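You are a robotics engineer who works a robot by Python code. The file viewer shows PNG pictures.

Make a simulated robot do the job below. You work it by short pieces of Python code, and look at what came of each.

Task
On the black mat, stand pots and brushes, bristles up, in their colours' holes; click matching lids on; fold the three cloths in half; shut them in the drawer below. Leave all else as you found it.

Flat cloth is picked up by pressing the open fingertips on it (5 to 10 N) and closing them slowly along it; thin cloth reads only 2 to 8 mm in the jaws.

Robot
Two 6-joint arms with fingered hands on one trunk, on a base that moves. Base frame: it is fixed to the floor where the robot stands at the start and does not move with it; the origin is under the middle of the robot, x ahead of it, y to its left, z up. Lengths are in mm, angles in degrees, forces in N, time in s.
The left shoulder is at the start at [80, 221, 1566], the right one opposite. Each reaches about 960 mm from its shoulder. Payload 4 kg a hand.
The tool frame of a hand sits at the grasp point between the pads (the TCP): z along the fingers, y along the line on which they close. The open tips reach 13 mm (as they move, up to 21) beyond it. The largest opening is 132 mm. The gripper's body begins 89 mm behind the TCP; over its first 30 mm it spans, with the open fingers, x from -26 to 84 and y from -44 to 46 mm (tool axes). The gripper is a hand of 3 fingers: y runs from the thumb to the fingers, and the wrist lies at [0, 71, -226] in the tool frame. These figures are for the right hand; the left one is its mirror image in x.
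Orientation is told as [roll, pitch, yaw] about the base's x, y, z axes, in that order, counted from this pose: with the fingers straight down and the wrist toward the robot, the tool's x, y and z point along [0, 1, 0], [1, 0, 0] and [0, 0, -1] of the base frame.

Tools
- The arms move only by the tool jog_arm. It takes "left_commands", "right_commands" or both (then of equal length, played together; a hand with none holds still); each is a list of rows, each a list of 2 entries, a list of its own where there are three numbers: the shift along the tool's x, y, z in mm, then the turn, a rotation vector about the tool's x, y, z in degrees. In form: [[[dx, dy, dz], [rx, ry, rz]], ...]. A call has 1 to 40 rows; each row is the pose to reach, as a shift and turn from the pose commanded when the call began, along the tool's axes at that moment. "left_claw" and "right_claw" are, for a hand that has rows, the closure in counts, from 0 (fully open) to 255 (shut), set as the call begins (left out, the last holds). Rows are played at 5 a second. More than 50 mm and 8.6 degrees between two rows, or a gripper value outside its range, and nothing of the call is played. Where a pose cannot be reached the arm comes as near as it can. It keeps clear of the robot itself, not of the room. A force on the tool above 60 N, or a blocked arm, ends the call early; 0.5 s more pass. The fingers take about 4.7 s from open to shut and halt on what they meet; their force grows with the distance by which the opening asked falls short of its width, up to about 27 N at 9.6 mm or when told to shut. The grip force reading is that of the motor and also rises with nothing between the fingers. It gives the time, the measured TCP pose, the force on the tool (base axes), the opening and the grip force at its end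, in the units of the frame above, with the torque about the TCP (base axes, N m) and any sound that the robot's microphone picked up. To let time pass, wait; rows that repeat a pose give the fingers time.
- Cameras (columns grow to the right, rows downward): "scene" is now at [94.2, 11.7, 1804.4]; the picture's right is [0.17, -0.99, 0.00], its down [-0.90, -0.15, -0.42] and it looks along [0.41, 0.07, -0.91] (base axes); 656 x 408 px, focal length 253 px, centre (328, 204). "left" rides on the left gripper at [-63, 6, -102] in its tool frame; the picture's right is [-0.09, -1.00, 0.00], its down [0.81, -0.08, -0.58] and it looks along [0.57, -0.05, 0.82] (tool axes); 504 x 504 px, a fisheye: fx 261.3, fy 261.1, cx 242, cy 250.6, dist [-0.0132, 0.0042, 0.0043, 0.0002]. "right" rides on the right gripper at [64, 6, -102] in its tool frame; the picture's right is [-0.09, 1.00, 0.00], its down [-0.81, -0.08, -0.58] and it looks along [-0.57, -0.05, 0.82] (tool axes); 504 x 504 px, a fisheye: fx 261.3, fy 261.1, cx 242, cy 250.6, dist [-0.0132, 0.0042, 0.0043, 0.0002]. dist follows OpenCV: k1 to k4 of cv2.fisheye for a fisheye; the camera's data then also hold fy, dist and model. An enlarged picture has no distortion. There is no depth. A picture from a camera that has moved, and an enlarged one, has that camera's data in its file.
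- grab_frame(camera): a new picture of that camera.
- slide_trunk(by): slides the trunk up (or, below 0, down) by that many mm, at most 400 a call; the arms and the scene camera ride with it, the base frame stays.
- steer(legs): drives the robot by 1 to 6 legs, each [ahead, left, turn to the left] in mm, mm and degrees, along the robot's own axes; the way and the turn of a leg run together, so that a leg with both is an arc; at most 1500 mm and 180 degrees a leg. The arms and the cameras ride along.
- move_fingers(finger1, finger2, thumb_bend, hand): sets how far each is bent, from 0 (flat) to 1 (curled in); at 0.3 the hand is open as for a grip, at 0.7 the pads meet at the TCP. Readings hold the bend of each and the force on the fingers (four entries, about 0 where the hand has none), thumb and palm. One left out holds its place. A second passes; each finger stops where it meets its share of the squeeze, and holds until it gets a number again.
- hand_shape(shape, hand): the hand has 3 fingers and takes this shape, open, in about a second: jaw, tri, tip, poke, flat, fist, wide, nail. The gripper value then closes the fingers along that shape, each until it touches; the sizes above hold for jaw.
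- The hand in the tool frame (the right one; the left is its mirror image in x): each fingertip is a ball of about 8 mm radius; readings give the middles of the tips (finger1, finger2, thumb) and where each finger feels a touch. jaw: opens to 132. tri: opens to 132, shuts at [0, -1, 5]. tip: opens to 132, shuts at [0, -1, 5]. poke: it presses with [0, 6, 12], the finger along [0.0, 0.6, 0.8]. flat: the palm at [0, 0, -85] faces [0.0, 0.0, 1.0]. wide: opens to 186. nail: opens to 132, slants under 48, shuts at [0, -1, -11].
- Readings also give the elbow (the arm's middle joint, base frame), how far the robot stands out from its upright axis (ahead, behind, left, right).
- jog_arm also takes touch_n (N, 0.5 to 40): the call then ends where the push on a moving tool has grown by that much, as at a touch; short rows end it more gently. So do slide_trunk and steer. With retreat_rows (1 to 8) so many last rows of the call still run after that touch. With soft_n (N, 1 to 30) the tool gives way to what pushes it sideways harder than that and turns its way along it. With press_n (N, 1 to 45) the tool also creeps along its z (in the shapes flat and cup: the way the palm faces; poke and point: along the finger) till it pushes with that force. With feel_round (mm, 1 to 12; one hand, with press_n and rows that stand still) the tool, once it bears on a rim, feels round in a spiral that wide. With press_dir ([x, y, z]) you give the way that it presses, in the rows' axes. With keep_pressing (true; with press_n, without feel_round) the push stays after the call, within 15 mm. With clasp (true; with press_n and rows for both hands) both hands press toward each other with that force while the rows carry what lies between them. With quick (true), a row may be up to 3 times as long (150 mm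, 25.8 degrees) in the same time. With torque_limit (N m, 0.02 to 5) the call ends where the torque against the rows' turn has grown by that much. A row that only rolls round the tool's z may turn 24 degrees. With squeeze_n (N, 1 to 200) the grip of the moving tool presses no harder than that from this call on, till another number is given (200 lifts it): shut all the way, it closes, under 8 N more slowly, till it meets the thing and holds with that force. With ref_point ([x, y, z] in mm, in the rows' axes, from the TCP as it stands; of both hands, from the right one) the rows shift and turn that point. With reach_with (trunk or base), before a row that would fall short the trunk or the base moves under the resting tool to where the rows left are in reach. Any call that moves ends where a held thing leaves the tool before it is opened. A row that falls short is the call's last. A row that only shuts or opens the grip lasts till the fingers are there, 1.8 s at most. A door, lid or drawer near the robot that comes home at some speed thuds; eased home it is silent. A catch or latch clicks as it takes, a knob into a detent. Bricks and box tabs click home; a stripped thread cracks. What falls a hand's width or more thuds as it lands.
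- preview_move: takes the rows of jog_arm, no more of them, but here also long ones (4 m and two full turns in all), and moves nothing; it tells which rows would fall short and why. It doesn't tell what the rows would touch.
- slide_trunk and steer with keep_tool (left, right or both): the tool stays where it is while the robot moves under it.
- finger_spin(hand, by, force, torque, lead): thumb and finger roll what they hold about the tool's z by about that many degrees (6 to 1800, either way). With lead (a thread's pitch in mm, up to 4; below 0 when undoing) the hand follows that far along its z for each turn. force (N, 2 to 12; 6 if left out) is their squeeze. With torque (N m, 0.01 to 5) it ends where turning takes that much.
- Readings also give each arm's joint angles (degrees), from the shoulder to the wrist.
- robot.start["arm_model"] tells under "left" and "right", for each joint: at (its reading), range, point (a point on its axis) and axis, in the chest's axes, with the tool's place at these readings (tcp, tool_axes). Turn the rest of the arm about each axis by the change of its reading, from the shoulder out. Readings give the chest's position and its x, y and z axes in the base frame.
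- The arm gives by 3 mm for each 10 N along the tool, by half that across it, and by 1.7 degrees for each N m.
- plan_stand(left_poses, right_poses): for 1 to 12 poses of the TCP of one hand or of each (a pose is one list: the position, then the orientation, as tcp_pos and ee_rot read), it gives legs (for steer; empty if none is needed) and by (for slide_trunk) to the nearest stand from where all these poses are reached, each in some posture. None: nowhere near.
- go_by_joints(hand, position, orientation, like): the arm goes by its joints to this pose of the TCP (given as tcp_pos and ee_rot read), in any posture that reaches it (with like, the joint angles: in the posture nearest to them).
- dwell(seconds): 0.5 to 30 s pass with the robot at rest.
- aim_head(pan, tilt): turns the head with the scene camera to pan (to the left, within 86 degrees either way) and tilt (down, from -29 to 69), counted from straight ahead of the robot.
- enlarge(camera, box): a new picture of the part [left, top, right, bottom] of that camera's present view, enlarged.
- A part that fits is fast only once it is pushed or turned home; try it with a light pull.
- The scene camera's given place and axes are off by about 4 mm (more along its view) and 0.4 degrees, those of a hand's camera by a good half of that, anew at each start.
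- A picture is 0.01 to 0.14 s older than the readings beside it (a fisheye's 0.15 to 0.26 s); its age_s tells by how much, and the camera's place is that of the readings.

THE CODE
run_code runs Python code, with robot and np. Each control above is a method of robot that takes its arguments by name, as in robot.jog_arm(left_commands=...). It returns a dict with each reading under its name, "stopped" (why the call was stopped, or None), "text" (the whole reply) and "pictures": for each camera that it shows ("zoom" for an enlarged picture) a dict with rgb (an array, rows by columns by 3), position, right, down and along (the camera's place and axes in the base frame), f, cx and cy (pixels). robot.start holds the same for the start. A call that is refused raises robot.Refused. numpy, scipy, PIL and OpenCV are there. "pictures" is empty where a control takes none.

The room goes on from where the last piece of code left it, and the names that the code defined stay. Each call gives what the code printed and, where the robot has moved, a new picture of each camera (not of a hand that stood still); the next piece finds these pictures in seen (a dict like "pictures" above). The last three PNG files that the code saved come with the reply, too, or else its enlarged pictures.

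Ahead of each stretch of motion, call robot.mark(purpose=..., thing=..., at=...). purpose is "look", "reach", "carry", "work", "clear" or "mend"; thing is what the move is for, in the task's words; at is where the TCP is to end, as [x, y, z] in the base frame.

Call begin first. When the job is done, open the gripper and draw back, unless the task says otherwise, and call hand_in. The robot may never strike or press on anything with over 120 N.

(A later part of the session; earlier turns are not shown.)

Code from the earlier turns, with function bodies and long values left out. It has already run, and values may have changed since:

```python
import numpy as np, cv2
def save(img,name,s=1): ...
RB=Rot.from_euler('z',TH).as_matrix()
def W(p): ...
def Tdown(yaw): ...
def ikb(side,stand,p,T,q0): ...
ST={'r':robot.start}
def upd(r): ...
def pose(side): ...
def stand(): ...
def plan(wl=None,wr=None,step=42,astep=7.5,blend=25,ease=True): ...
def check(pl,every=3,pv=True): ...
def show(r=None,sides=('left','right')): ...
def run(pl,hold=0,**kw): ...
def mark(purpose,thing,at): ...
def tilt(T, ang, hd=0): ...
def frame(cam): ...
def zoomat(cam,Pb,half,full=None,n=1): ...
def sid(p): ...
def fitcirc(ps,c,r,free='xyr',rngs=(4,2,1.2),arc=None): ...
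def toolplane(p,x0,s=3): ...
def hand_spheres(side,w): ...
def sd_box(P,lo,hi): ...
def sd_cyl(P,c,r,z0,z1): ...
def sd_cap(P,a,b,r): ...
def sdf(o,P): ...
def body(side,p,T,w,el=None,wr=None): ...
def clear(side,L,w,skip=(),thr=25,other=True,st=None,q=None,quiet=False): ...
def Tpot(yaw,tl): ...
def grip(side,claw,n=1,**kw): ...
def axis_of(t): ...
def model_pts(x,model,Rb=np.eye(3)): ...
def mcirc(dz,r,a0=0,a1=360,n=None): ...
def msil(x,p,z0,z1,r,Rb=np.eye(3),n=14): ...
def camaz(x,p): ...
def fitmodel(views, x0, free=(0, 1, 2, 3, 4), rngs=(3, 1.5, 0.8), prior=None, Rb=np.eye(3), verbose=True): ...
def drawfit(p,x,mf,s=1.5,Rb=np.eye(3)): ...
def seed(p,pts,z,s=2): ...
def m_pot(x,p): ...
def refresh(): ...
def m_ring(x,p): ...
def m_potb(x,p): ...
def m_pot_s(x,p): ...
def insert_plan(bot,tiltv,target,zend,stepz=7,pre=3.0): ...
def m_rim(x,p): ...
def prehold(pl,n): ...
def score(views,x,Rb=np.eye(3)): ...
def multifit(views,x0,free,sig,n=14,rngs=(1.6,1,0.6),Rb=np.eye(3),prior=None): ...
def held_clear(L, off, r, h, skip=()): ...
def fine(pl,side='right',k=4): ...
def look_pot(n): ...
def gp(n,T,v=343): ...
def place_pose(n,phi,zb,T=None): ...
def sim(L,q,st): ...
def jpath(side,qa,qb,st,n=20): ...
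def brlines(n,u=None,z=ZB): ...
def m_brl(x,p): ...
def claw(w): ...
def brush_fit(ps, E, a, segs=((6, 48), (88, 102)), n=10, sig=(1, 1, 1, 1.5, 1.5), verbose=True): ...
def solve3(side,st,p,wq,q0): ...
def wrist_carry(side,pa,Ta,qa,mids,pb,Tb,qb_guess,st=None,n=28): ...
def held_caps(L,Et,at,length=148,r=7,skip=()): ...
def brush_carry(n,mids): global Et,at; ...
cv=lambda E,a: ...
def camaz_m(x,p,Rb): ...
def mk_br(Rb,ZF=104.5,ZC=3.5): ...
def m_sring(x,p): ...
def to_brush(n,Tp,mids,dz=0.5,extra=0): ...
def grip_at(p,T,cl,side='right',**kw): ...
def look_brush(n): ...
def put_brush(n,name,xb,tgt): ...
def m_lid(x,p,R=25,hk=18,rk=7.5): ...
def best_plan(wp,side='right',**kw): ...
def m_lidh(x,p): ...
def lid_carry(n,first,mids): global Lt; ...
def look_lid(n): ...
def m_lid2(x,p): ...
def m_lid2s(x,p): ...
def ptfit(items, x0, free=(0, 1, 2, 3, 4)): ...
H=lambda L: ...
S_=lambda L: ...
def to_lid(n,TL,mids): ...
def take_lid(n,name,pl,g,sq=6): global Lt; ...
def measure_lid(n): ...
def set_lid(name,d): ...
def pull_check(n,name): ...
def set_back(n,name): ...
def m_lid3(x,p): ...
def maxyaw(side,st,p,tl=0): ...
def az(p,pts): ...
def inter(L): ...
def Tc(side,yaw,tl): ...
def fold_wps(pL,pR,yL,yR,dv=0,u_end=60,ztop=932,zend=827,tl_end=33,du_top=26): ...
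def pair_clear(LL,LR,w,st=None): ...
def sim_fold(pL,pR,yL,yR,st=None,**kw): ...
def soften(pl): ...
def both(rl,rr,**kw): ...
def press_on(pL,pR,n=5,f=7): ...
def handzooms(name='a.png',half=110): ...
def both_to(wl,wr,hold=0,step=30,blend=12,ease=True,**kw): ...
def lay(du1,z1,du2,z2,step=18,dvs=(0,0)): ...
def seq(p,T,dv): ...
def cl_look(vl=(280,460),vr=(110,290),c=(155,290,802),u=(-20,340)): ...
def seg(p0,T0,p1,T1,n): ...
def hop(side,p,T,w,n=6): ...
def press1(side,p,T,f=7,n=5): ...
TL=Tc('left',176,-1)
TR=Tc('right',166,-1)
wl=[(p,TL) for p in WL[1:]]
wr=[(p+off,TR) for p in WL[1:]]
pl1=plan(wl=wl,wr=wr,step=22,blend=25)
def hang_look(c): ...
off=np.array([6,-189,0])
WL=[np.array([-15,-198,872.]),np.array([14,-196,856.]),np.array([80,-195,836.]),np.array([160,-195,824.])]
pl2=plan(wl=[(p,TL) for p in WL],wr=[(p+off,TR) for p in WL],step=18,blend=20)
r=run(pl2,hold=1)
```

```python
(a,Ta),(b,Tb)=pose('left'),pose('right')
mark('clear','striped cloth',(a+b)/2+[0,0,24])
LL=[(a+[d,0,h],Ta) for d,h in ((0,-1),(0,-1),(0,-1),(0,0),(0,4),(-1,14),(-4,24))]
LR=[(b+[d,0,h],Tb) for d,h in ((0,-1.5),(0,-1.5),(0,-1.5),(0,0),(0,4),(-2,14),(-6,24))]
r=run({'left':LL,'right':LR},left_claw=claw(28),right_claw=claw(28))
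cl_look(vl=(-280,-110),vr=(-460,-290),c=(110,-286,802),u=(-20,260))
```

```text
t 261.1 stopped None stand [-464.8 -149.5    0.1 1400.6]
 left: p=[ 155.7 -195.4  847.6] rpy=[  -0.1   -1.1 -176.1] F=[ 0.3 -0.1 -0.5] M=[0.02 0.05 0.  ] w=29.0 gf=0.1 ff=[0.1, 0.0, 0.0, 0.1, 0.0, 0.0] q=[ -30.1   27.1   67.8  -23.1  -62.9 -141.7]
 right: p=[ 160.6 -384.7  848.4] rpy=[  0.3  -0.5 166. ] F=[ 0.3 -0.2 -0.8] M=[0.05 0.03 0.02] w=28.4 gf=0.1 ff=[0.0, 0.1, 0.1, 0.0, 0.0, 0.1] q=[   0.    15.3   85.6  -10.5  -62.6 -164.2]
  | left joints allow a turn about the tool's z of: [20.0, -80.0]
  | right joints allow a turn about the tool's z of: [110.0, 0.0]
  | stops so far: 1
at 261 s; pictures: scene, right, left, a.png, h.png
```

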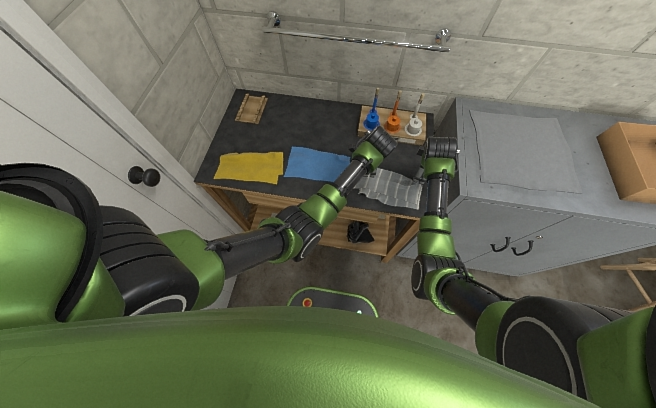

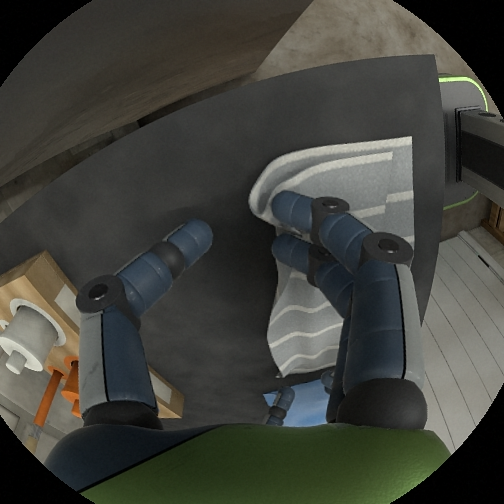

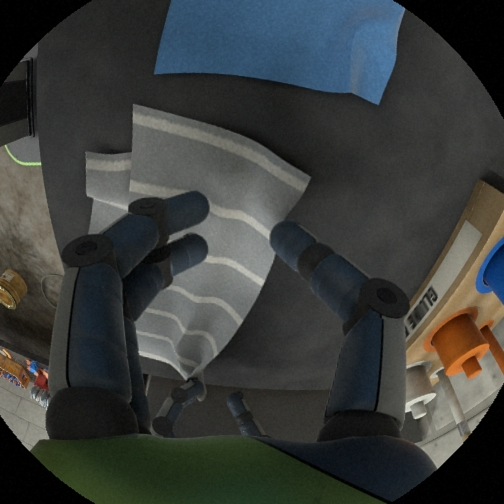

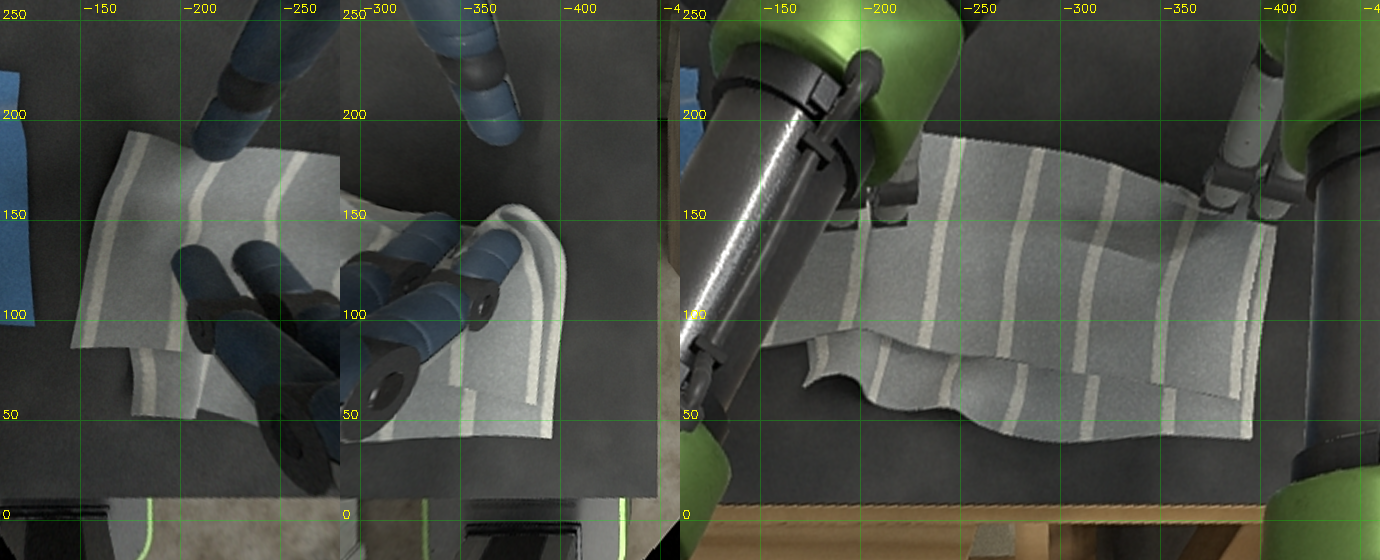

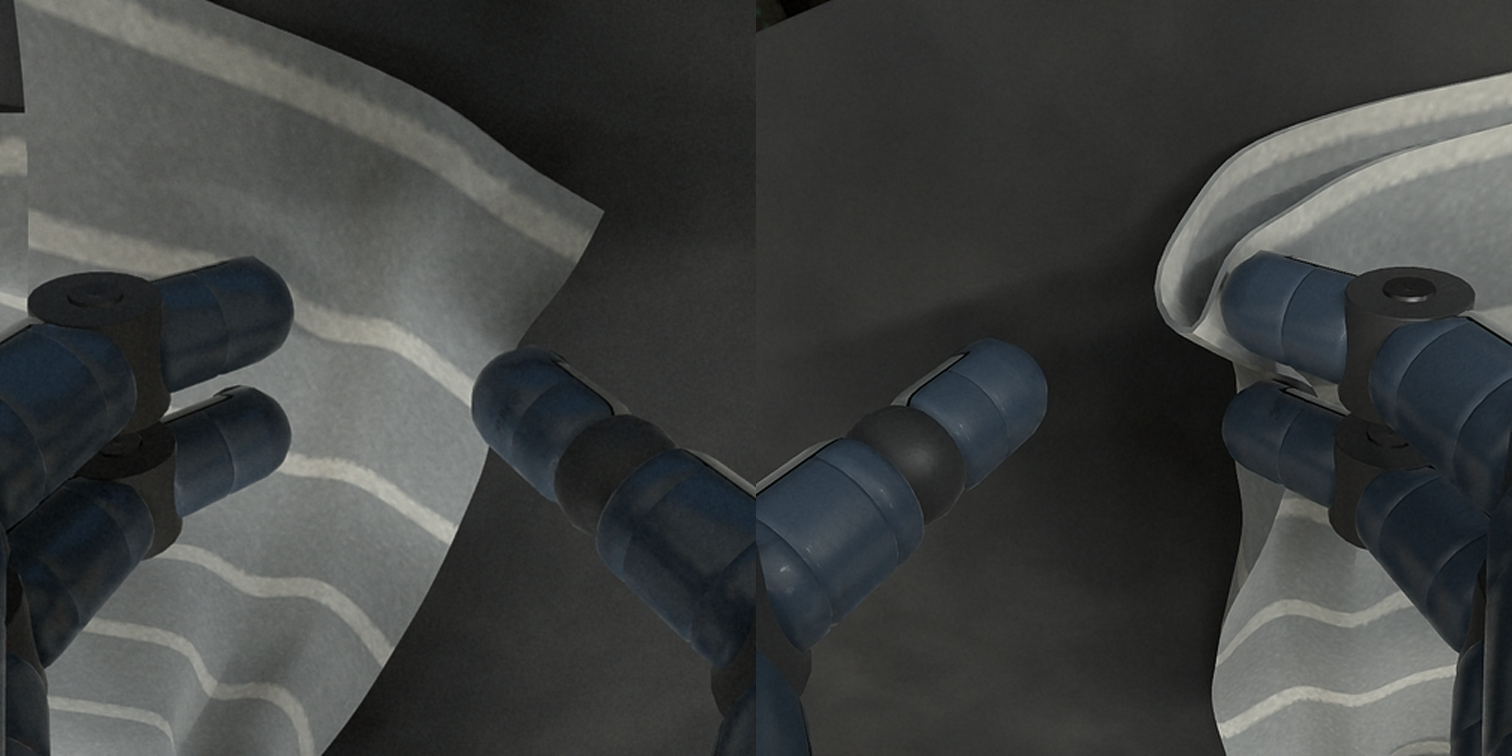

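```python
Fl=frame('left'); z1=zoomat('left',(145,-384,828),45,Fl,1)
Fr=frame('right'); z2=zoomat('right',(145,-388,838),45,Fr,1)
save(np.hstack([cv2.resize(z1['rgb'],None,fx=1.5,fy=1.5,interpolation=cv2.INTER_CUBIC),cv2.resize(z2['rgb'],None,fx=1.5,fy=1.5,interpolation=cv2.INTER_CUBIC)]),'h.png')
F=frame('scene'); z=zoomat('scene',(140,-370,820),25,F,1); save(z['rgb'],'a.png',2)
print(ST['r']['right_fingertips'])
```

```text
[[11.4, 23.4, 6.1], [-12.6, 22.1, 4.6], [0.0, -22.5, 4.4]]
at 261 s; pictures: h.png, a.png
```

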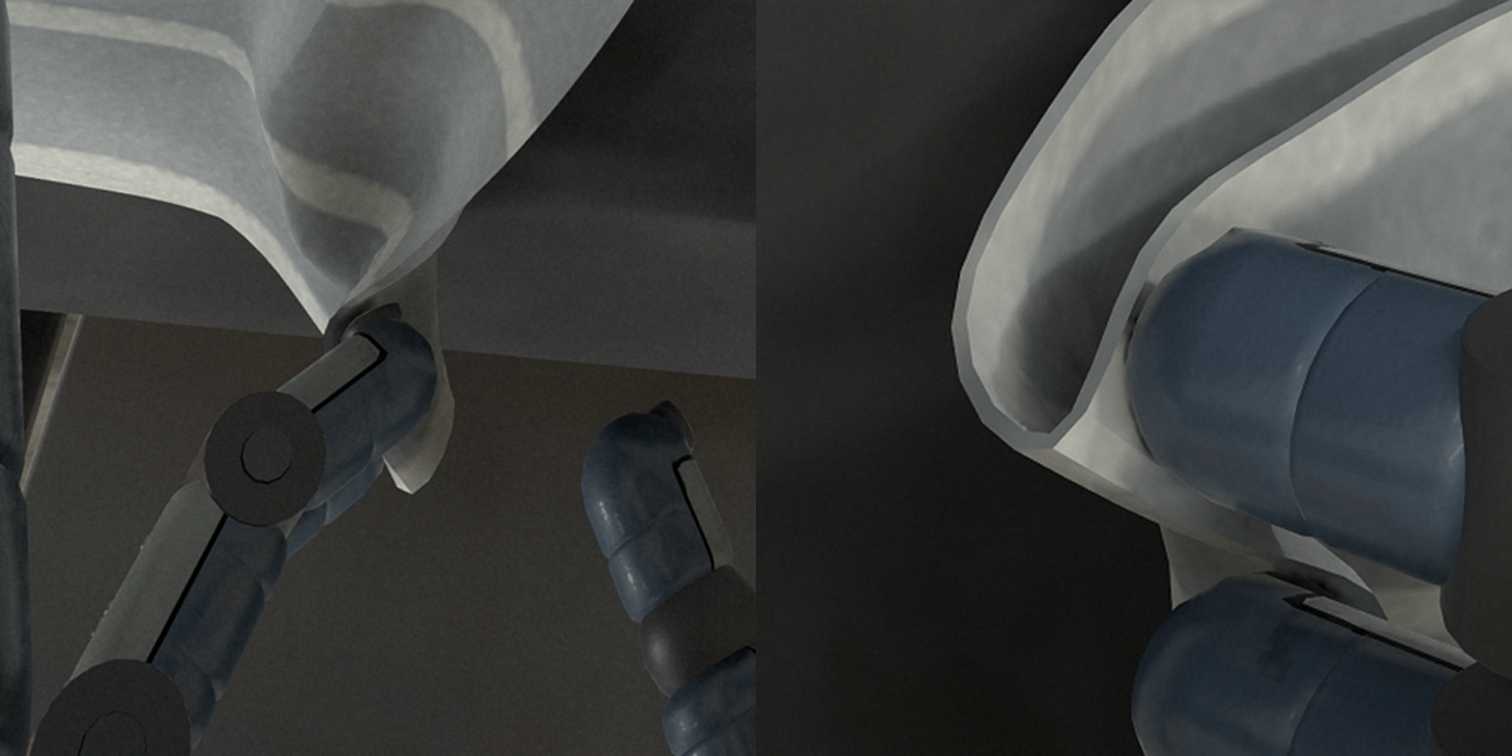

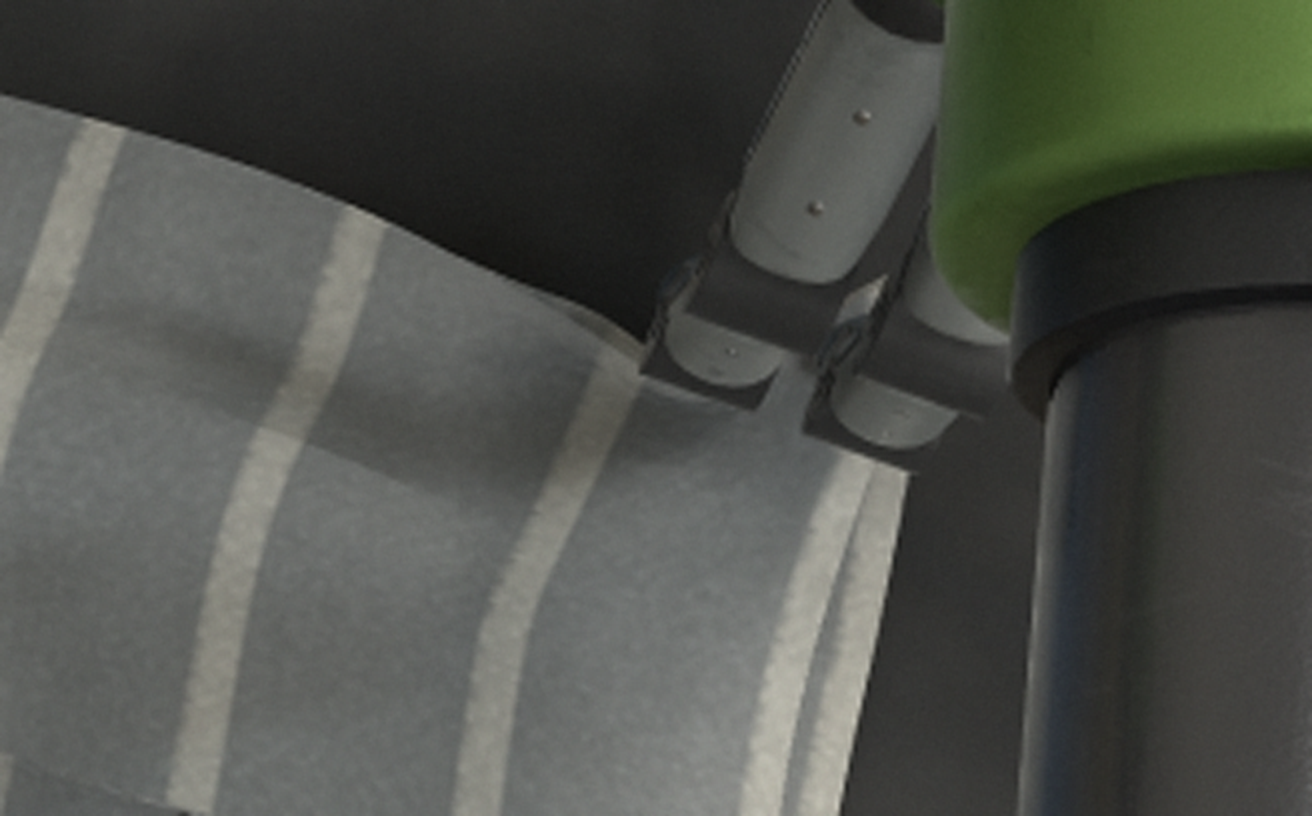

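```python
print(ST['r']['right_bend'])
mark('mend','striped cloth',pose('right')[0])
r=upd(robot.move_fingers(finger1=0.47,hand='right')); show(r,('right',)); print(r['right_fingertips'])
cl_look(vl=(-280,-110),vr=(-460,-290),c=(110,-286,802),u=(-20,260))
Fl=frame('left'); z1=zoomat('left',(145,-384,828),55,Fl,1); save(z1['rgb'],'b.png',1.5)
```

```text
[0.61, 0.62, 0.61]
t 262.0 stopped None stand [-464.8 -149.5    0.1 1400.6]
 right: p=[ 160.3 -384.5  848.4] rpy=[  0.3  -0.5 166. ] F=[ 0.4 -0.2 -0.4] M=[0.04 0.05 0.02] w=54.5 gf=0.0 ff=[0.0, 0.0, 0.0, 0.0, 0.0, 0.0] q=[   0.    15.3   85.6  -10.5  -62.6 -164.1]
  | stops so far: 1
[[12.2, 44.7, 5.4], [-12.6, 22.1, 4.6], [0.0, -22.5, 4.4]]
at 262 s; pictures: scene, right, a.png, h.png, b.png
```

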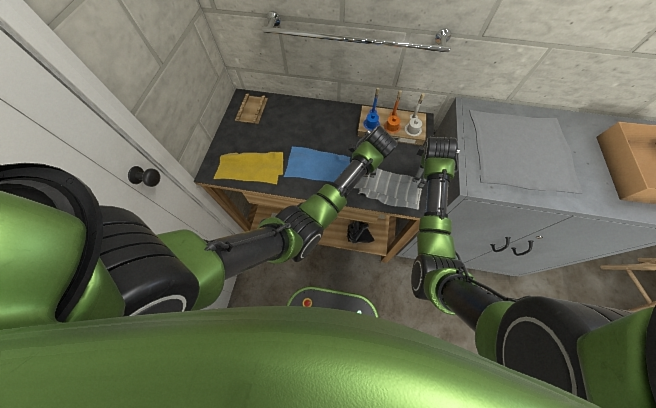

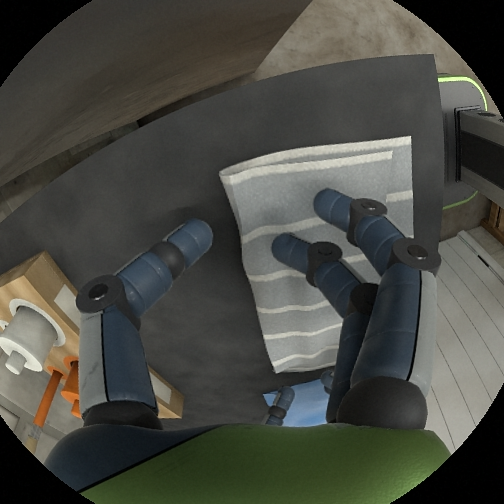

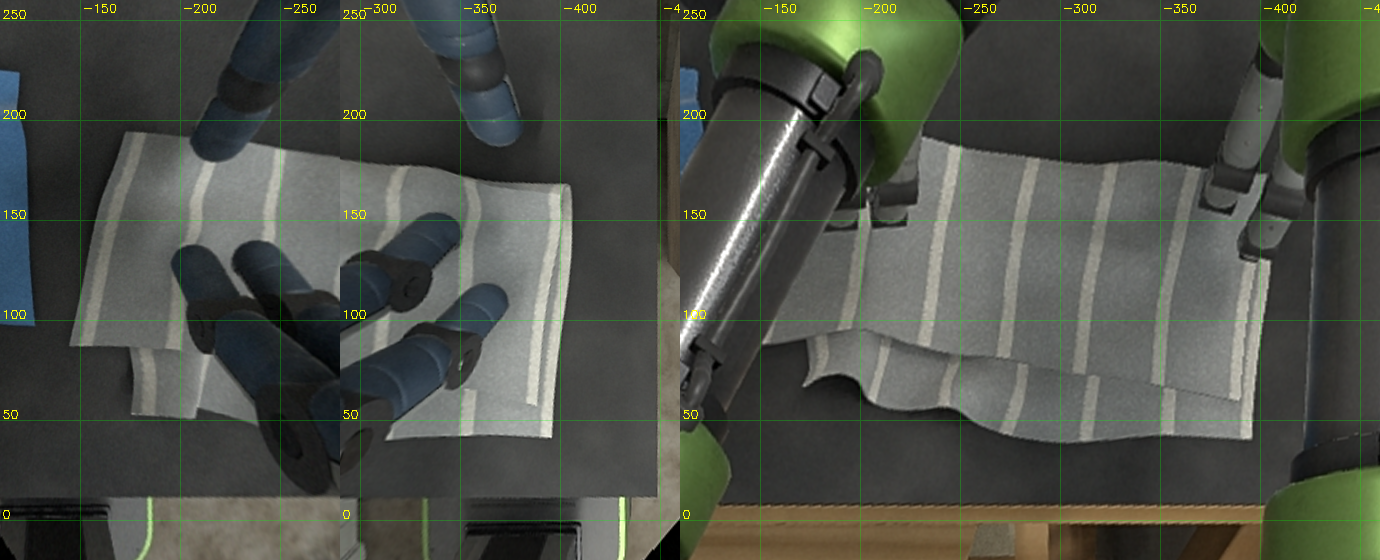

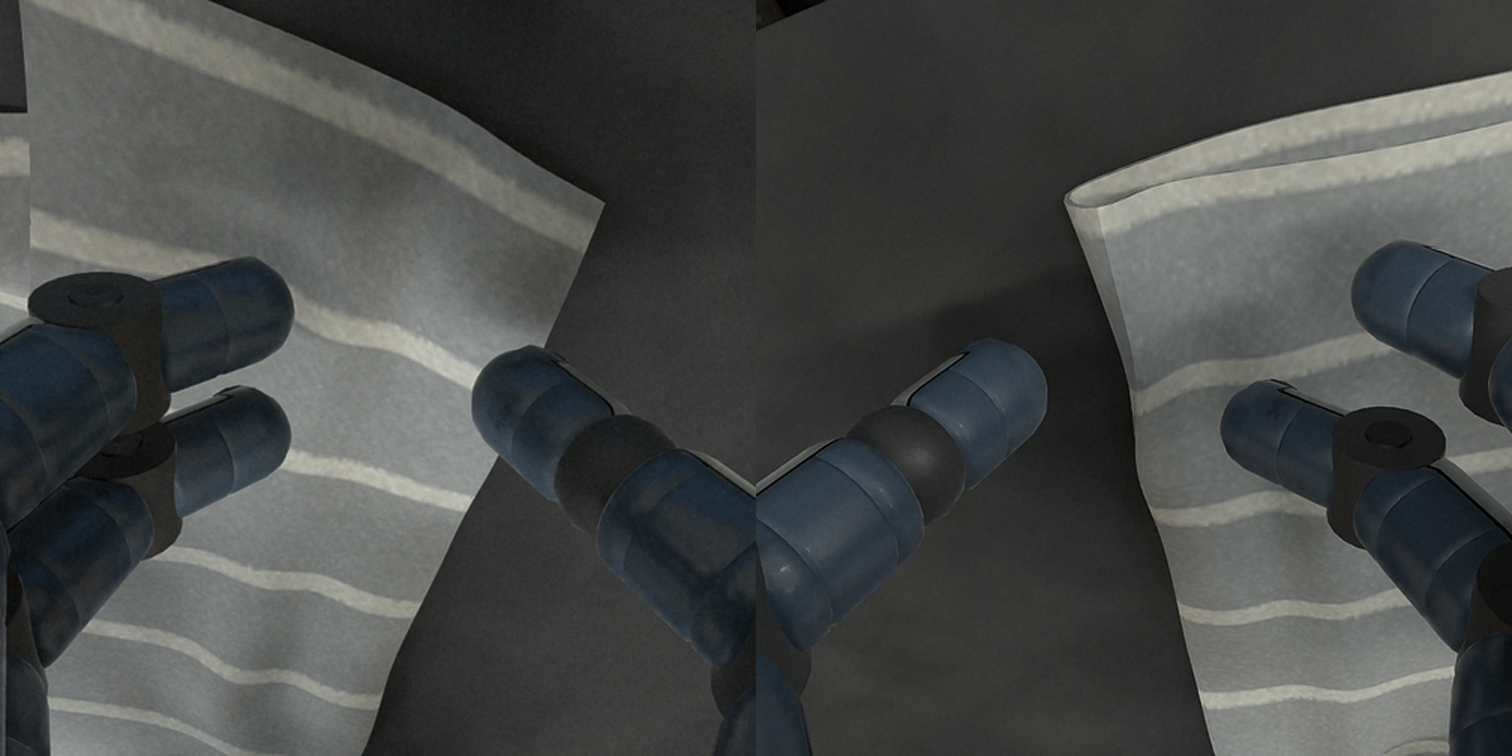

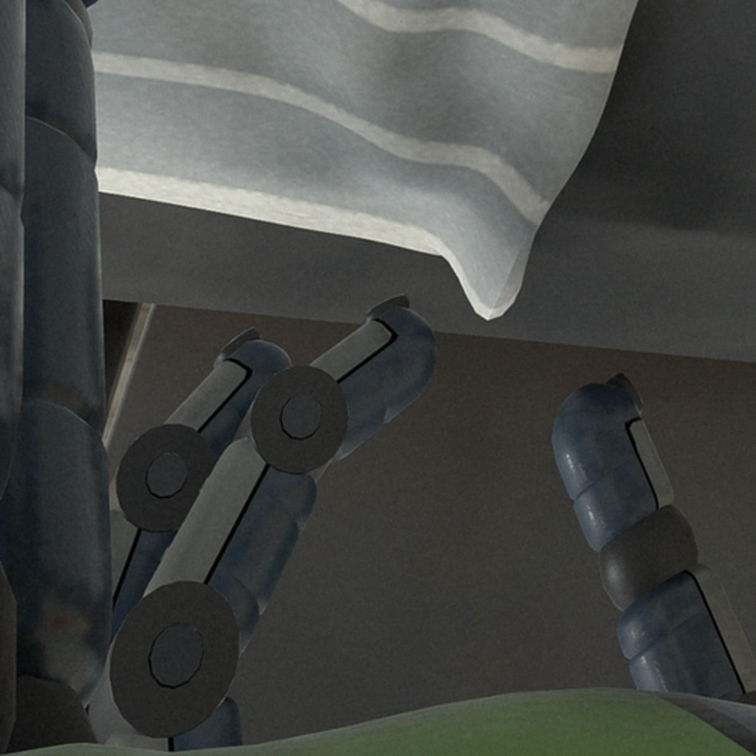

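```python
st=stand(); print(st)
for th in (35,45,55):
  for yaw in (180,170):
    T=Tc('left',yaw,th); q=np.array(ST['r']['left_joint angles'])
    print('th',th,'yaw',yaw,T[:,2].round(2))
    for u in (-26,-120,-220,-280,-340):
        q,e,el,wr=ikb('left',st,np.array([u,6,727.5]),T,q); print('   ',u,q.round(),round(e,1),el.round(),wr.round())
print([ (j['range']) for j in robot.start['arm_model']['left']['joints']] if 'joints' in robot.start['arm_model']['left'] else robot.start['arm_model']['left'])
```

```text
(np.float64(-464.83997764684955), np.float64(-149.46921148275453), np.float64(0.09999999999999964), np.float64(1400.6))
th 35 yaw 180 [ 0.6  0.  -0.8]
    -26 [ -20.  -23.    0.   90. -109.  -21.  -64.] 0.0 [-494.  110. 1041.] [-213.    6.  872.]
    -120 [ -39.  -34.    0.   95. -102.  -38.  -63.] 0.0 [-527.  183. 1069.] [-307.    6.  872.]
    -220 [-107.  -38.    0.   97.  -68.  -96.  -55.] 0.2 [-329.  265. 1084.] [-407.    6.  872.]
    -280 [-107.  -37.    0.  101.  -60.  -97.  -60.] 44.3 [-331.  259. 1080.] [-415.  -19.  895.]
    -340 [-107.  -35.    0.  104.  -52. -100.  -65.] 85.9 [-333.  249. 1074.] [-422.  -43.  915.]
th 35 yaw 170 [ 0.6  0.  -0.8]
    -26 [-24. -23.   0.  90. -99. -30. -65.] 0.0 [-488.  115. 1040.] [-212.   -6.  872.]
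    -120 [-44. -33.   0.  95. -94. -48. -60.] 0.0 [-513.  190. 1066.] [-306.   -6.  872.]
    -220 [-104.  -37.    0.   97.  -66.  -99.  -49.] 0.0 [-341.  261. 1079.] [-406.   -6.  872.]
    -280 [-107.  -35.    0.  100.  -58. -103.  -53.] 40.5 [-333.  249. 1074.] [-418.  -31.  893.]
    -340 [-107.  -33.    0.  103.  -50. -106.  -56.] 81.9 [-337.  238. 1068.] [-426.  -56.  912.]
th 45 yaw 180 [ 0.7  0.  -0.7]
    -26 [ -23.  -23.    0.   83. -134.  -33.  -38.] 0.0 [-491.  115. 1041.] [-236.    6.  837.]
    -120 [ -48.  -33.    0.   88. -113.  -54.  -49.] 0.0 [-501.  198. 1065.] [-330.    6.  837.]
    -220 [-107.  -35.    0.   90.  -73. -101.  -53.] 18.1 [-335.  244. 1071.] [-410.   -5.  846.]
    -280 [-107.  -33.    0.   95.  -66. -102.  -59.] 64.1 [-337.  236. 1066.] [-419.  -34.  870.]
    -340 [-107.  -31.    0.   98.  -57. -106.  -64.] 107.1 [-341.  225. 1060.] [-428.  -63.  893.]
th 45 yaw 170 [ 0.7  0.  -0.7]
    -26 [ -27.  -22.    0.   83. -121.  -40.  -41.] 0.0 [-484.  119. 1040.] [-235.   -6.  838.]
    -120 [ -53.  -32.    0.   87. -104.  -62.  -47.] 0.0 [-487.  202. 1062.] [-329.   -6.  838.]
    -220 [-107.  -33.    0.   89.  -70. -106.  -45.] 14.3 [-337.  236. 1066.] [-414.  -15.  844.]
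    -280 [-107.  -31.    0.   93.  -63. -109.  -51.] 59.8 [-341.  226. 1061.] [-423.  -46.  867.]
    -340 [-107.  -29.    0.   96.  -55. -112.  -55.] 102.5 [-345.  212. 1055.] [-432.  -76.  888.]
th 55 yaw 180 [ 0.8  0.  -0.6]
    -26 [ -26.  -21.    0.   73. -145.  -49.  -27.] 0.0 [-476.  113. 1037.] [-251.    6.  799.]
    -120 [ -57.  -29.    0.   77. -117.  -70.  -42.] 0.0 [-470.  198. 1056.] [-345.    6.  799.]
    -220 [-107.  -30.    0.   81.  -78. -106.  -51.] 32.5 [-344.  216. 1056.] [-414.  -16.  812.]
    -280 [-107.  -27.    0.   85.  -71. -109.  -57.] 80.7 [-347.  204. 1051.] [-425.  -52.  834.]
    -340 [-107.  -25.    0.   88.  -63. -113.  -62.] 125.5 [-352.  188. 1045.] [-436.  -89.  857.]
th 55 yaw 170 [ 0.8  0.  -0.6]
    -26 [ -30.  -20.    0.   73. -133.  -53.  -27.] 0.0 [-469.  117. 1036.] [-251.   -6.  800.]
    -120 [ -61.  -28.    0.   77. -108.  -76.  -38.] 0.0 [-458.  198. 1053.] [-345.   -6.  800.]
    -220 [-107.  -28.    0.   80.  -74. -112.  -42.] 28.4 [-346.  208. 1053.] [-417.  -26.  810.]
    -280 [-107.  -26.    0.   83.  -68. -115.  -48.] 75.8 [-350.  193. 1047.] [-428.  -64.  831.]
    -340 [-107.  -25.    0.   89.  -60. -115.  -52.] 120.9 [-351.  192. 1046.] [-434.  -84.  859.]
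{'at': [14.61, 5.89, 0.0, 61.19, -9.7, -105.94, -13.99], 'range': [[-107.0, 107.0], [-66.0, 124.0], [0.0, 0.0], [2.0, 147.0], [-164.0, 164.0], [-115.0, 115.0], [-172.0, 172.0]], 'point': [[76.6, 219.6, 104.1], [76.8, 219.7, 0.5], [88.2, 222.7, -111.4], [151.3, 239.2, -368.5], [234.7, 260.9, -445.9], [442.2, 315.0, -536.0], [397.3, 315.0, -589.7]], 'axis': [[-0.0021, -0.0008, 1.0], [0.2522, -0.9677, -0.0002], [0.0, 0.0, 0.0], [0.2522, -0.9677, -0.0002], [-0.8921, -0.2326, 0.3875], [0.1854, -0.9703, -0.1555], [0.6413, -0.0004, 0.7673]], 'slides': [False, False, False, False, False, False, False], 'tcp': [371.9, 315.1, -761.7], 'tool_axes': [[0.0001, 1.0, 0.0004], [1.0, -0.0001, 0.002], [0.002, 0.0004, -1.0]]}
at 262 s; pictures: none, as the robot has not moved
```

```python
for v in (6,-20,35):
 for th in (40,48):
    T=tilt(Tdown(0),th); q=np.array([-20,-10,0,80,-10,-60,-10.])
    print('v',v,'th',th,T[:,2].round(2))
    for u in (-26,-120,-220,-280,-310,-340):
        q,e,el,wr=ikb('left',st,np.array([u,v,727.5]),T,q); print('   ',u,q.round(),round(e,1),el.round(),wr.round())
```

```text
v 6 th 40 [ 0.6  0.  -0.8]
    -26 [-14. -14.   0.  97.   0. -82.  13.] 0.0 [-442.   84. 1028.] [-117.    6.  946.]
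    -120 [-20. -27.   0. 106.   0. -79.  20.] 0.0 [-519.  119. 1051.] [-211.    6.  946.]
    -220 [-40. -40.   0. 112.   0. -72.  40.] 0.0 [-550.  207. 1089.] [-311.    6.  946.]
    -280 [-76. -45.   0. 113.   0. -68.  75.] 0.0 [-447.  300. 1108.] [-371.    6.  946.]
    -310 [-102.  -45.    0.  113.    0.  -68.  102.] 0.0 [-340.  303. 1108.] [-401.    6.  946.]
    -340 [-107.  -44.    0.  114.    4.  -70.  106.] 15.1 [-320.  293. 1105.] [-409.   -1.  950.]
v 6 th 48 [ 0.7  0.  -0.7]
    -26 [-15. -18.   0.  97.  -2. -71.  16.] 0.0 [-464.   91. 1032.] [-146.    6.  931.]
    -120 [-24. -31.   0. 105.  -3. -67.  25.] 0.0 [-533.  134. 1059.] [-240.    6.  931.]
    -220 [-54. -42.   0. 109.  -7. -63.  57.] 0.0 [-518.  250. 1096.] [-340.    6.  931.]
    -280 [-101.  -44.    0.  110.   -8.  -68.  104.] 0.0 [-343.  298. 1104.] [-400.    6.  931.]
    -310 [-107.  -43.    0.  111.   -5.  -70.  109.] 15.3 [-322.  288. 1101.] [-409.   -1.  937.]
    -340 [-107.  -42.    0.  112.   -0.  -72.  108.] 34.8 [-323.  284. 1097.] [-412.  -11.  944.]
v -20 th 40 [ 0.6  0.  -0.8]
    -26 [-19. -13.   0.  96.   0. -83.  19.] 0.0 [-434.   86. 1027.] [-117.  -20.  946.]
    -120 [-27. -26.   0. 105.   0. -79.  27.] 0.0 [-503.  130. 1047.] [-211.  -20.  946.]
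    -220 [-50. -37.   0. 111.   0. -73.  50.] 0.0 [-516.  222. 1080.] [-311.  -20.  946.]
    -280 [-80. -41.   0. 112.   0. -71.  80.] 0.0 [-427.  285. 1094.] [-371.  -20.  946.]
    -310 [-98. -41.   0. 112.   0. -71.  98.] 0.0 [-356.  287. 1094.] [-401.  -20.  946.]
    -340 [-107.  -40.    0.  112.    2.  -72.  106.] 10.1 [-326.  275. 1091.] [-417.  -25.  949.]
v -20 th 48 [ 0.7  0.  -0.7]
    -26 [-21. -17.   0.  96.  -3. -72.  21.] 0.0 [-455.   96. 1031.] [-146.  -20.  931.]
    -120 [-32. -29.   0. 104.  -4. -69.  33.] 0.0 [-514.  148. 1054.] [-240.  -20.  931.]
    -220 [-63. -39.   0. 109.  -8. -66.  65.] 0.0 [-483.  253. 1085.] [-340.  -20.  931.]
    -280 [-98. -40.   0. 109.  -8. -70. 101.] 0.0 [-358.  282. 1091.] [-400.  -20.  931.]
    -310 [-107.  -39.    0.  110.   -6.  -72.  109.] 10.1 [-327.  270. 1087.] [-417.  -25.  935.]
    -340 [-107.  -38.    0.  111.   -1.  -74.  108.] 29.7 [-328.  266. 1084.] [-419.  -34.  942.]
v 35 th 40 [ 0.6  0.  -0.8]
    -26 [ -8. -15.   0.  97.   0. -82.   8.] 0.0 [-448.   79. 1029.] [-117.   35.  946.]
    -120 [-12. -29.   0. 107.   0. -78.  11.] 0.0 [-531.  100. 1053.] [-211.   35.  946.]
    -220 [-25. -42.   0. 112.   0. -70.  25.] 0.0 [-591.  165. 1098.] [-311.   35.  946.]
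    -280 [-65. -48.   0. 114.   0. -65.  65.] 0.0 [-496.  302. 1124.] [-371.   35.  946.]
    -310 [-107.  -49.    0.  114.    0.  -65.  107.] 1.6 [-313.  316. 1125.] [-399.   34.  946.]
    -340 [-107.  -48.    0.  115.    5.  -67.  106.] 20.7 [-314.  312. 1121.] [-401.   25.  952.]
v 35 th 48 [ 0.7  0.  -0.7]
    -26 [ -9. -19.   0.  98.  -1. -71.   9.] 0.0 [-471.   83. 1034.] [-146.   35.  931.]
    -120 [-14. -32.   0. 106.  -2. -66.  14.] 0.0 [-549.  110. 1063.] [-240.   35.  931.]
    -220 [-37. -45.   0. 110.  -5. -59.  40.] 0.0 [-576.  213. 1107.] [-340.   35.  931.]
    -280 [-107.  -47.    0.  111.   -8.  -66.  110.] 1.3 [-315.  310. 1120.] [-399.   34.  932.]
    -310 [-107.  -47.    0.  112.   -3.  -68.  109.] 21.0 [-316.  307. 1117.] [-401.   25.  939.]
    -340 [-107.  -46.    0.  113.    1.  -70.  108.] 40.4 [-317.  303. 1113.] [-404.   15.  946.]
at 262 s; pictures: none, as the robot has not moved
```

```python
TH=tilt(Tdown(0),42); HB=np.array([-26.5,-15,727.5]); pre=HB-42*TH[:,2]
a,Ta=pose('left')
wl=[(np.array([125,-175,874.]),tilt(Tdown(-160),0)),(np.array([30,-100,885.]),tilt(Tdown(-90),10)),(np.array([-62,-28,845.]),tilt(Tdown(-18),34)),(pre+[-6,0,14],TH),(pre,TH)]
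pl=soften(plan(wl=wl,step=40,astep=8.2,blend=30))
check(pl,every=3)
clear('left',pl['left'],28,thr=40)
pair_clear(pl['left'],[pose('right')]*len(pl['left']),28)
clear('left',[(HB-d*TH[:,2],TH) for d in (42,25,10,0)],28,thr=40,skip=('handle',))
```

```text
left 25 rows
Traceback (most recent call last):
  File "code138", line 5, in <module>
    check(pl,every=3)
    ~~~~~^^^^^^^^^^^^
  File "code9", line 12, in ikb
    u,v,hd,zc=stand; Rr=Rz(hd)
                        ~~^^^^
  File "code9", line 2, in Rz
    def Rz(a): return Rot.from_euler('z',a,degrees=True).as_matrix()
                      ~~~~~~~~~~~~~~^^^^^^^^^^^^^^^^^^^^
ValueError: Expected `angles` parameter to have shape (N, 1), got (3, 3).
at 262 s; pictures: none, as the robot has not moved
```

```python
import types
def names(co):
    s=set(co.co_names)
    for c in co.co_consts:
        if isinstance(c,types.CodeType): s|=names(c)
    return s
used={}
for k,f in list(globals().items()):
    if isinstance(f,types.FunctionType) and f.__globals__ is globals():
        for n in names(f.__code__):
            if n in globals() and not isinstance(globals()[n],(types.FunctionType,types.ModuleType,type)): used.setdefault(n,[]).append(k)
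for n,v in used.items(): print(n,type(globals()[n]).__name__,v[:8])
```

```text
T ndarray ['camR', 'R2rpy', 'W', 'fk_chest', 'ik', 'ikb', 'pose', 'dense']
robot Robot ['zoom', 'check', 'run', 'mark', 'frame', 'grip', 'grip_at', 'take_lid']
R0 ndarray ['rpy2R', 'R2rpy', 'Tdown']
O ndarray ['B', 'W']
RB ndarray ['B', 'W', 'pose', 'show', 'fix', 'bundle', 'fixs', 'fitcirc']
AM dict ['fk_chest', 'ik']
x ndarray ['ik', 'bundle', 'fitcirc', 'fitmodel', 'seed', 'solve3', 'ptfit']
r_ float64 ['ik', 'cost', 'bundle', 'fitcirc', 'body', 'look_pot', 'place_pose', 'wrist_carry']
JI list ['ik', 'check', 'show', 'jwps', 'clear', 'sim', 'maxyaw']
PO int ['draw']
LOG list ['upd']
ST dict ['upd', 'pose', 'stand', 'check', 'show', 'jwps', 'clear', 'brush_carry']
TH ndarray ['stand']
SO ndarray ['fix', 'bundle', 'fixs']
FE dict ['collect', 'bundle', 'refresh']
OBS list ['collect', 'bundle']
CAL dict ['bundle', '_fix']
PT dict ['bundle']
ZH float ['refresh', 'look_pot', 'brush_carry', 'cv', 'look_brush', 'put_brush', 'measure_lid']
REFUV dict ['refresh']
REF0 dict ['refresh']
pR ndarray ['toolplane']
TR ndarray ['toolplane']
OB dict ['clear', 'held_clear', 'held_caps', 'put_brush', 'set_back']
Z0 list ['grip', 'set_lid']
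HB ndarray ['look_pot', 'measure_lid']
off ndarray ['look_pot']
ZB float ['gp', 'brush_carry']
BU dict ['gp', 'brlines', 'brush_carry']
VG int ['place_pose', 'to_brush']
LEAN int ['place_pose', 'brush_carry']
HS dict ['place_pose', 'brush_carry', 'cv', 'look_brush']
Rbr ndarray ['m_brl']
RBR float ['m_brl']
at ndarray ['brush_carry']
Et ndarray ['brush_carry', 'look_brush']
PHI int ['brush_carry']
I3 ndarray ['look_brush']
Lt ndarray ['lid_carry', 'look_lid', 'take_lid']
RIM dict ['lid_carry', 'measure_lid', 'pull_check', 'set_back']
TLP ndarray ['lid_carry']
LID dict ['to_lid', 'take_lid']
at 262 s; pictures: none, as the robot has not moved
```

```python
TH=12.4; print(np.degrees(np.arctan2(RB[1,0],RB[0,0])),stand())
Thd=tilt(Tdown(0),42); Pbar=np.array([-26.5,-15,727.5]); pre_=Pbar-42*Thd[:,2]
wl=[(np.array([125,-175,874.]),tilt(Tdown(-160),0)),(np.array([30,-100,885.]),tilt(Tdown(-90),10)),(np.array([-62,-28,845.]),tilt(Tdown(-18),34)),(pre_+[-6,0,14],Thd),(pre_,Thd)]
pl=soften(plan(wl=wl,step=40,astep=8.2,blend=30))
check(pl,every=3)
clear('left',pl['left'],28,thr=40)
pair_clear(pl['left'],[pose('right')]*len(pl['left']),28)
_=clear('left',[(Pbar-d*Thd[:,2],Thd) for d in (42,25,10,0)],28,thr=40,skip=('handle',),q=np.array([-20,-10,0,80,-10,-60,-10.]))
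```

```text
12.399999999999999 (np.float64(-464.83997764684955), np.float64(-149.46921148275453), np.float64(-697.9676659622208), np.float64(1400.6))
left 25 rows
  0 p=[ 147.2 -189.7  854.9] e= 0.0 dq=  29 q=[ -49.    44.2   39.   -27.2  -53.  -134. ] el=[-218.3  -47.7 1159.1] wr=[  80.4 -199.9 1081.4]
  3 p=[ 108.  -161.6  876. ] e= 0.0 dq=   7 q=[ -50.4   34.6   59.4  -35.7  -73.5 -114.4] el=[-260.7  -32.6 1114.1] wr=[  41.8 -196.  1100.3]
  6 p=[  75.4 -135.8  879.7] e= 0.0 dq=   6 q=[-51.   29.5  68.3 -40.9 -88.9 -95.1] el=[-285.1  -21.9 1093.5] wr=[  15.8 -188.6 1102.4]
  9 p=[  42.7 -110.   883.5] e= 0.0 dq=   6 q=[ -50.9   25.6   75.   -42.3 -104.2  -76.9] el=[-303.6  -11.2 1079.4] wr=[  -3.2 -177.  1105.6]
 12 p=[ 11.7 -85.7 877.1] e= 0.0 dq=   7 q=[ -49.    19.4   84.   -36.6 -114.1  -56.5] el=[-332.6   10.7 1060.1] wr=[ -28.4 -144.6 1102.5]
 13 p=[  1.9 -78.  872.8] e= 2.7 dq=   8 q=[ -48.1   16.4   87.6  -33.3 -115.   -49. ] el=[-347.8   21.  1052.1] wr=[ -41.6 -129.1 1098. ]
 14 p=[ -8.  -70.2 868.5] e= 6.4 dq=   8 q=[ -47.2   13.1   91.1  -29.7 -115.   -41.1] el=[-365.    31.7 1044.6] wr=[ -56.5 -113.3 1092.3]
 15 p=[-17.9 -62.5 864.2] e= 7.9 dq=   8 q=[ -46.3   10.1   94.4  -25.9 -115.   -33. ] el=[-381.7   41.2 1038.6] wr=[ -71.2  -99.  1087.4]
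 16 p=[-27.8 -54.8 859.9] e= 7.3 dq=   8 q=[ -45.5    7.3   97.2  -22.1 -115.   -24.7] el=[-397.4   49.6 1034. ] wr=[ -85.2  -86.4 1083.2]
 17 p=[-37.7 -47.1 855.6] e= 4.8 dq=   8 q=[ -44.8    4.8   99.8  -18.4 -115.   -16.4] el=[-412.    56.9 1030.6] wr=[ -98.1  -75.3 1079.9]
 18 p=[-47.5 -39.3 851.3] e= 0.5 dq=   8 q=[ -44.2    2.5  102.   -14.7 -115.    -8.1] el=[-425.2   63.1 1028.1] wr=[-109.9  -65.6 1077.6]
 21 p=[-61.1 -19.7 799. ] e= 0.0 dq=  10 q=[-40.7  -5.7 101.   -3.5 -97.3  13. ] el=[-474.8   83.4 1024.2] wr=[-148.8  -26.7 1018.4]
 24 p=[-54.6 -15.  758.7] e= 0.0 dq=   1 q=[-39.   -6.3  94.1  -0.5 -86.   17. ] el=[-478.5   84.5 1024.2] wr=[-152.9  -15.   973.7]
left hand would fall short: row 12, 13, 14, 15, 16, 17, 18, 19, 20, 21, 22 (row 12: joint 5 at its end (1 is at the shoulder); short by 14.0 mm and 8.0 degrees; another posture of the arm reaches the last pose; with reach_with the robot looks for a place from which the rows are in reach)
left fingertips at the last pose, as now bent (base frame): [[510.0, 167.0, 768.0], [505.0, 191.0, 768.0], [475.0, 171.0, 739.0]]
 left n=25 ikerr=7.9 qmin=[ -51.   -7.   39.  -42. -115. -134.] qmax=[-39.  44. 104.  -0. -53.  17.] dq=10 {'handle': (29.0, 'tip', 24), 'mat': (33.2, 'tip', 24), 'dfront': (35.9, 'tip', 24), 'other': (39.4, 'wrist', 0)}
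 pair (np.float64(39.4), 'wrist', 'wrist', 0)
 left n=4 ikerr=0.0 qmin=[-39.  -6.  83.  -0. -86.  16.] qmax=[-38.  -1.  94.  -0. -80.  17.] dq=4 {'dfront': (7.8, 'tip', 3), 'mat': (11.3, 'fing', 3)}
at 262 s; pictures: scene
```

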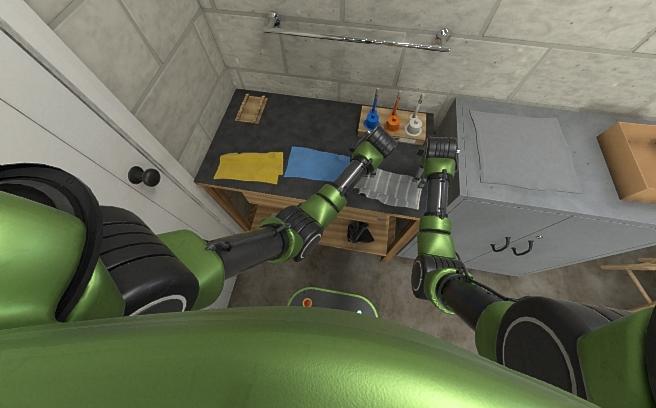

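```python
TH=np.radians(12.4); print(stand())
wl=[(np.array([125,-175,872.]),tilt(Tdown(-160),4)),(np.array([25,-100,868.]),tilt(Tdown(-90),24)),(np.array([-62,-28,820.]),tilt(Tdown(-18),40)),(pre_+[-5,0,12],Thd),(pre_,Thd)]
pl=soften(plan(wl=wl,step=40,astep=8.2,blend=30))
check(pl,every=3)
clear('left',pl['left'],28,thr=40)
pair_clear(pl['left'],[pose('right')]*len(pl['left']),28)
```

```text
(np.float64(-464.83997764684955), np.float64(-149.46921148275453), np.float64(0.09999999999999964), np.float64(1400.6))
left 25 rows
  0 p=[ 147.7 -190.   854. ] e= 0.0 dq=   4 q=[ -30.3   25.1   71.5  -25.9  -65.4 -137.3] el=[-220.7  -26.5 1077.7] wr=[  76.7 -199.4 1079.3]
  3 p=[ 108.9 -162.9  871.4] e= 0.0 dq=   8 q=[ -32.9   16.7   85.5  -38.4  -77.8 -114.2] el=[-266.4   -7.5 1053. ] wr=[  21.2 -192.9 1088.9]
  6 p=[  75.6 -137.9  870. ] e= 0.0 dq=   7 q=[-34.6  10.6  92.8 -45.1 -88.9 -91.5] el=[-300.3   10.6 1039.5] wr=[ -19.  -183.  1081.9]
  9 p=[  42.3 -113.   868.7] e= 0.0 dq=   7 q=[ -36.3    5.6   98.1  -47.7 -101.2  -69.4] el=[-327.5   26.6 1031.7] wr=[ -52.3 -175.1 1076.3]
 12 p=[ 11.2 -88.6 860.4] e= 0.0 dq=   8 q=[ -35.8    0.5  103.1  -42.2 -110.   -46.7] el=[-354.3   46.7 1026.4] wr=[ -77.1 -152.5 1070.1]
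 15 p=[-17.4 -64.9 844.6] e= 0.0 dq=   8 q=[ -32.8   -6.3  108.5  -30.  -111.1  -23.1] el=[-390.7   72.7 1024.2] wr=[-102.9 -112.5 1059.8]
 18 p=[-45.9 -41.3 828.9] e= 0.0 dq=   7 q=[ -29.5  -13.9  113.1  -17.4 -106.1   -0. ] el=[-434.2   96.9 1027.9] wr=[-134.8  -71.9 1045.8]
 21 p=[-60.6 -20.4 791.3] e= 0.0 dq=   6 q=[-23.5 -19.7 111.3  -4.9 -92.3  17.5] el=[-471.1  106.7 1035.1] wr=[-156.3  -29.4 1007.3]
 24 p=[-54.6 -15.  758.7] e= 0.0 dq=   1 q=[-20.2 -19.4 105.4  -0.6 -84.3  20.1] el=[-471.1  101.1 1034.6] wr=[-152.9  -15.   973.7]
every row is in reach
left fingertips at the last pose, as now bent (base frame): [[510.0, 167.0, 768.0], [505.0, 191.0, 768.0], [475.0, 171.0, 739.0]]
 left n=25 ikerr=0.0 qmin=[ -37.  -20.   71.  -48. -111. -137.] qmax=[-20.  25. 114.  -1. -65.  20.] dq=8 {'handle': (29.0, 'tip', 24), 'mat': (33.2, 'tip', 24), 'dfront': (35.9, 'tip', 24)}
 pair (np.float64(40.1), 'wrist', 'wrist', 0)
at 262 s; pictures: scene
```

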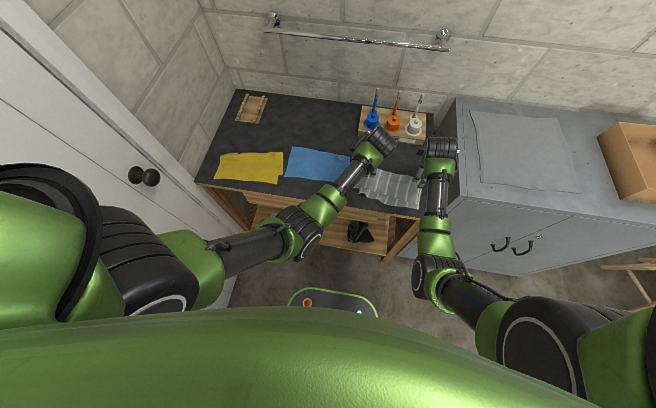

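```python
mark('reach','drawer handle',Pbar)
r=run(pl,hold=1)
Fl=frame('left'); z1=zoomat('left',(-26,0,727),90,Fl,1)
F=frame('scene'); z=zoomat('scene',(-26,0,727),40,F,1)
def dots(pic,Ps,s=1.5):
    im=cv2.resize(pic['rgb'],None,fx=s,fy=s,interpolation=cv2.INTER_CUBIC).copy()
    for P in Ps:
        d=W(np.array(P,float))-np.array(pic['position']); zc=d@np.array(pic['along'])
        x=pic['cx']+pic['f']*(d@np.array(pic['right']))/zc; y=pic['cy']+pic['f']*(d@np.array(pic['down']))/zc
        cv2.circle(im,(int(round((x+0.5)*s-0.5)),int(round((y+0.5)*s-0.5))),2,(255,0,0),-1)
    return im
Ps=[(-26.5,v,727.5) for v in range(-54,67,10)]+[(u,v,727.5) for u in (-15,-3,9) for v in (-54,66)]
save(dots(z1,Ps),'a.png'); save(dots(z,Ps,2),'b.png')
```

```text
t 267.5 stopped None stand [-466.3 -148.6    0.1 1400.6]
 left: p=[-55.1 -15.3 757.4] rpy=[ -0.2 -42.    0.4] F=[-0.8  1.7 -1.1] M=[-0.23 -0.2  -0.12] w=29.0 gf=0.1 ff=[0.0, 0.0, 0.1, 0.1, 0.1, 0.0] q=[-20.9 -19.2 105.3  -0.6 -84.1  20.8]
  | left joints allow a turn about the tool's z of: [200.0, -130.0]
  | stops so far: 1
at 267 s; pictures: scene, left, a.png, b.png
```

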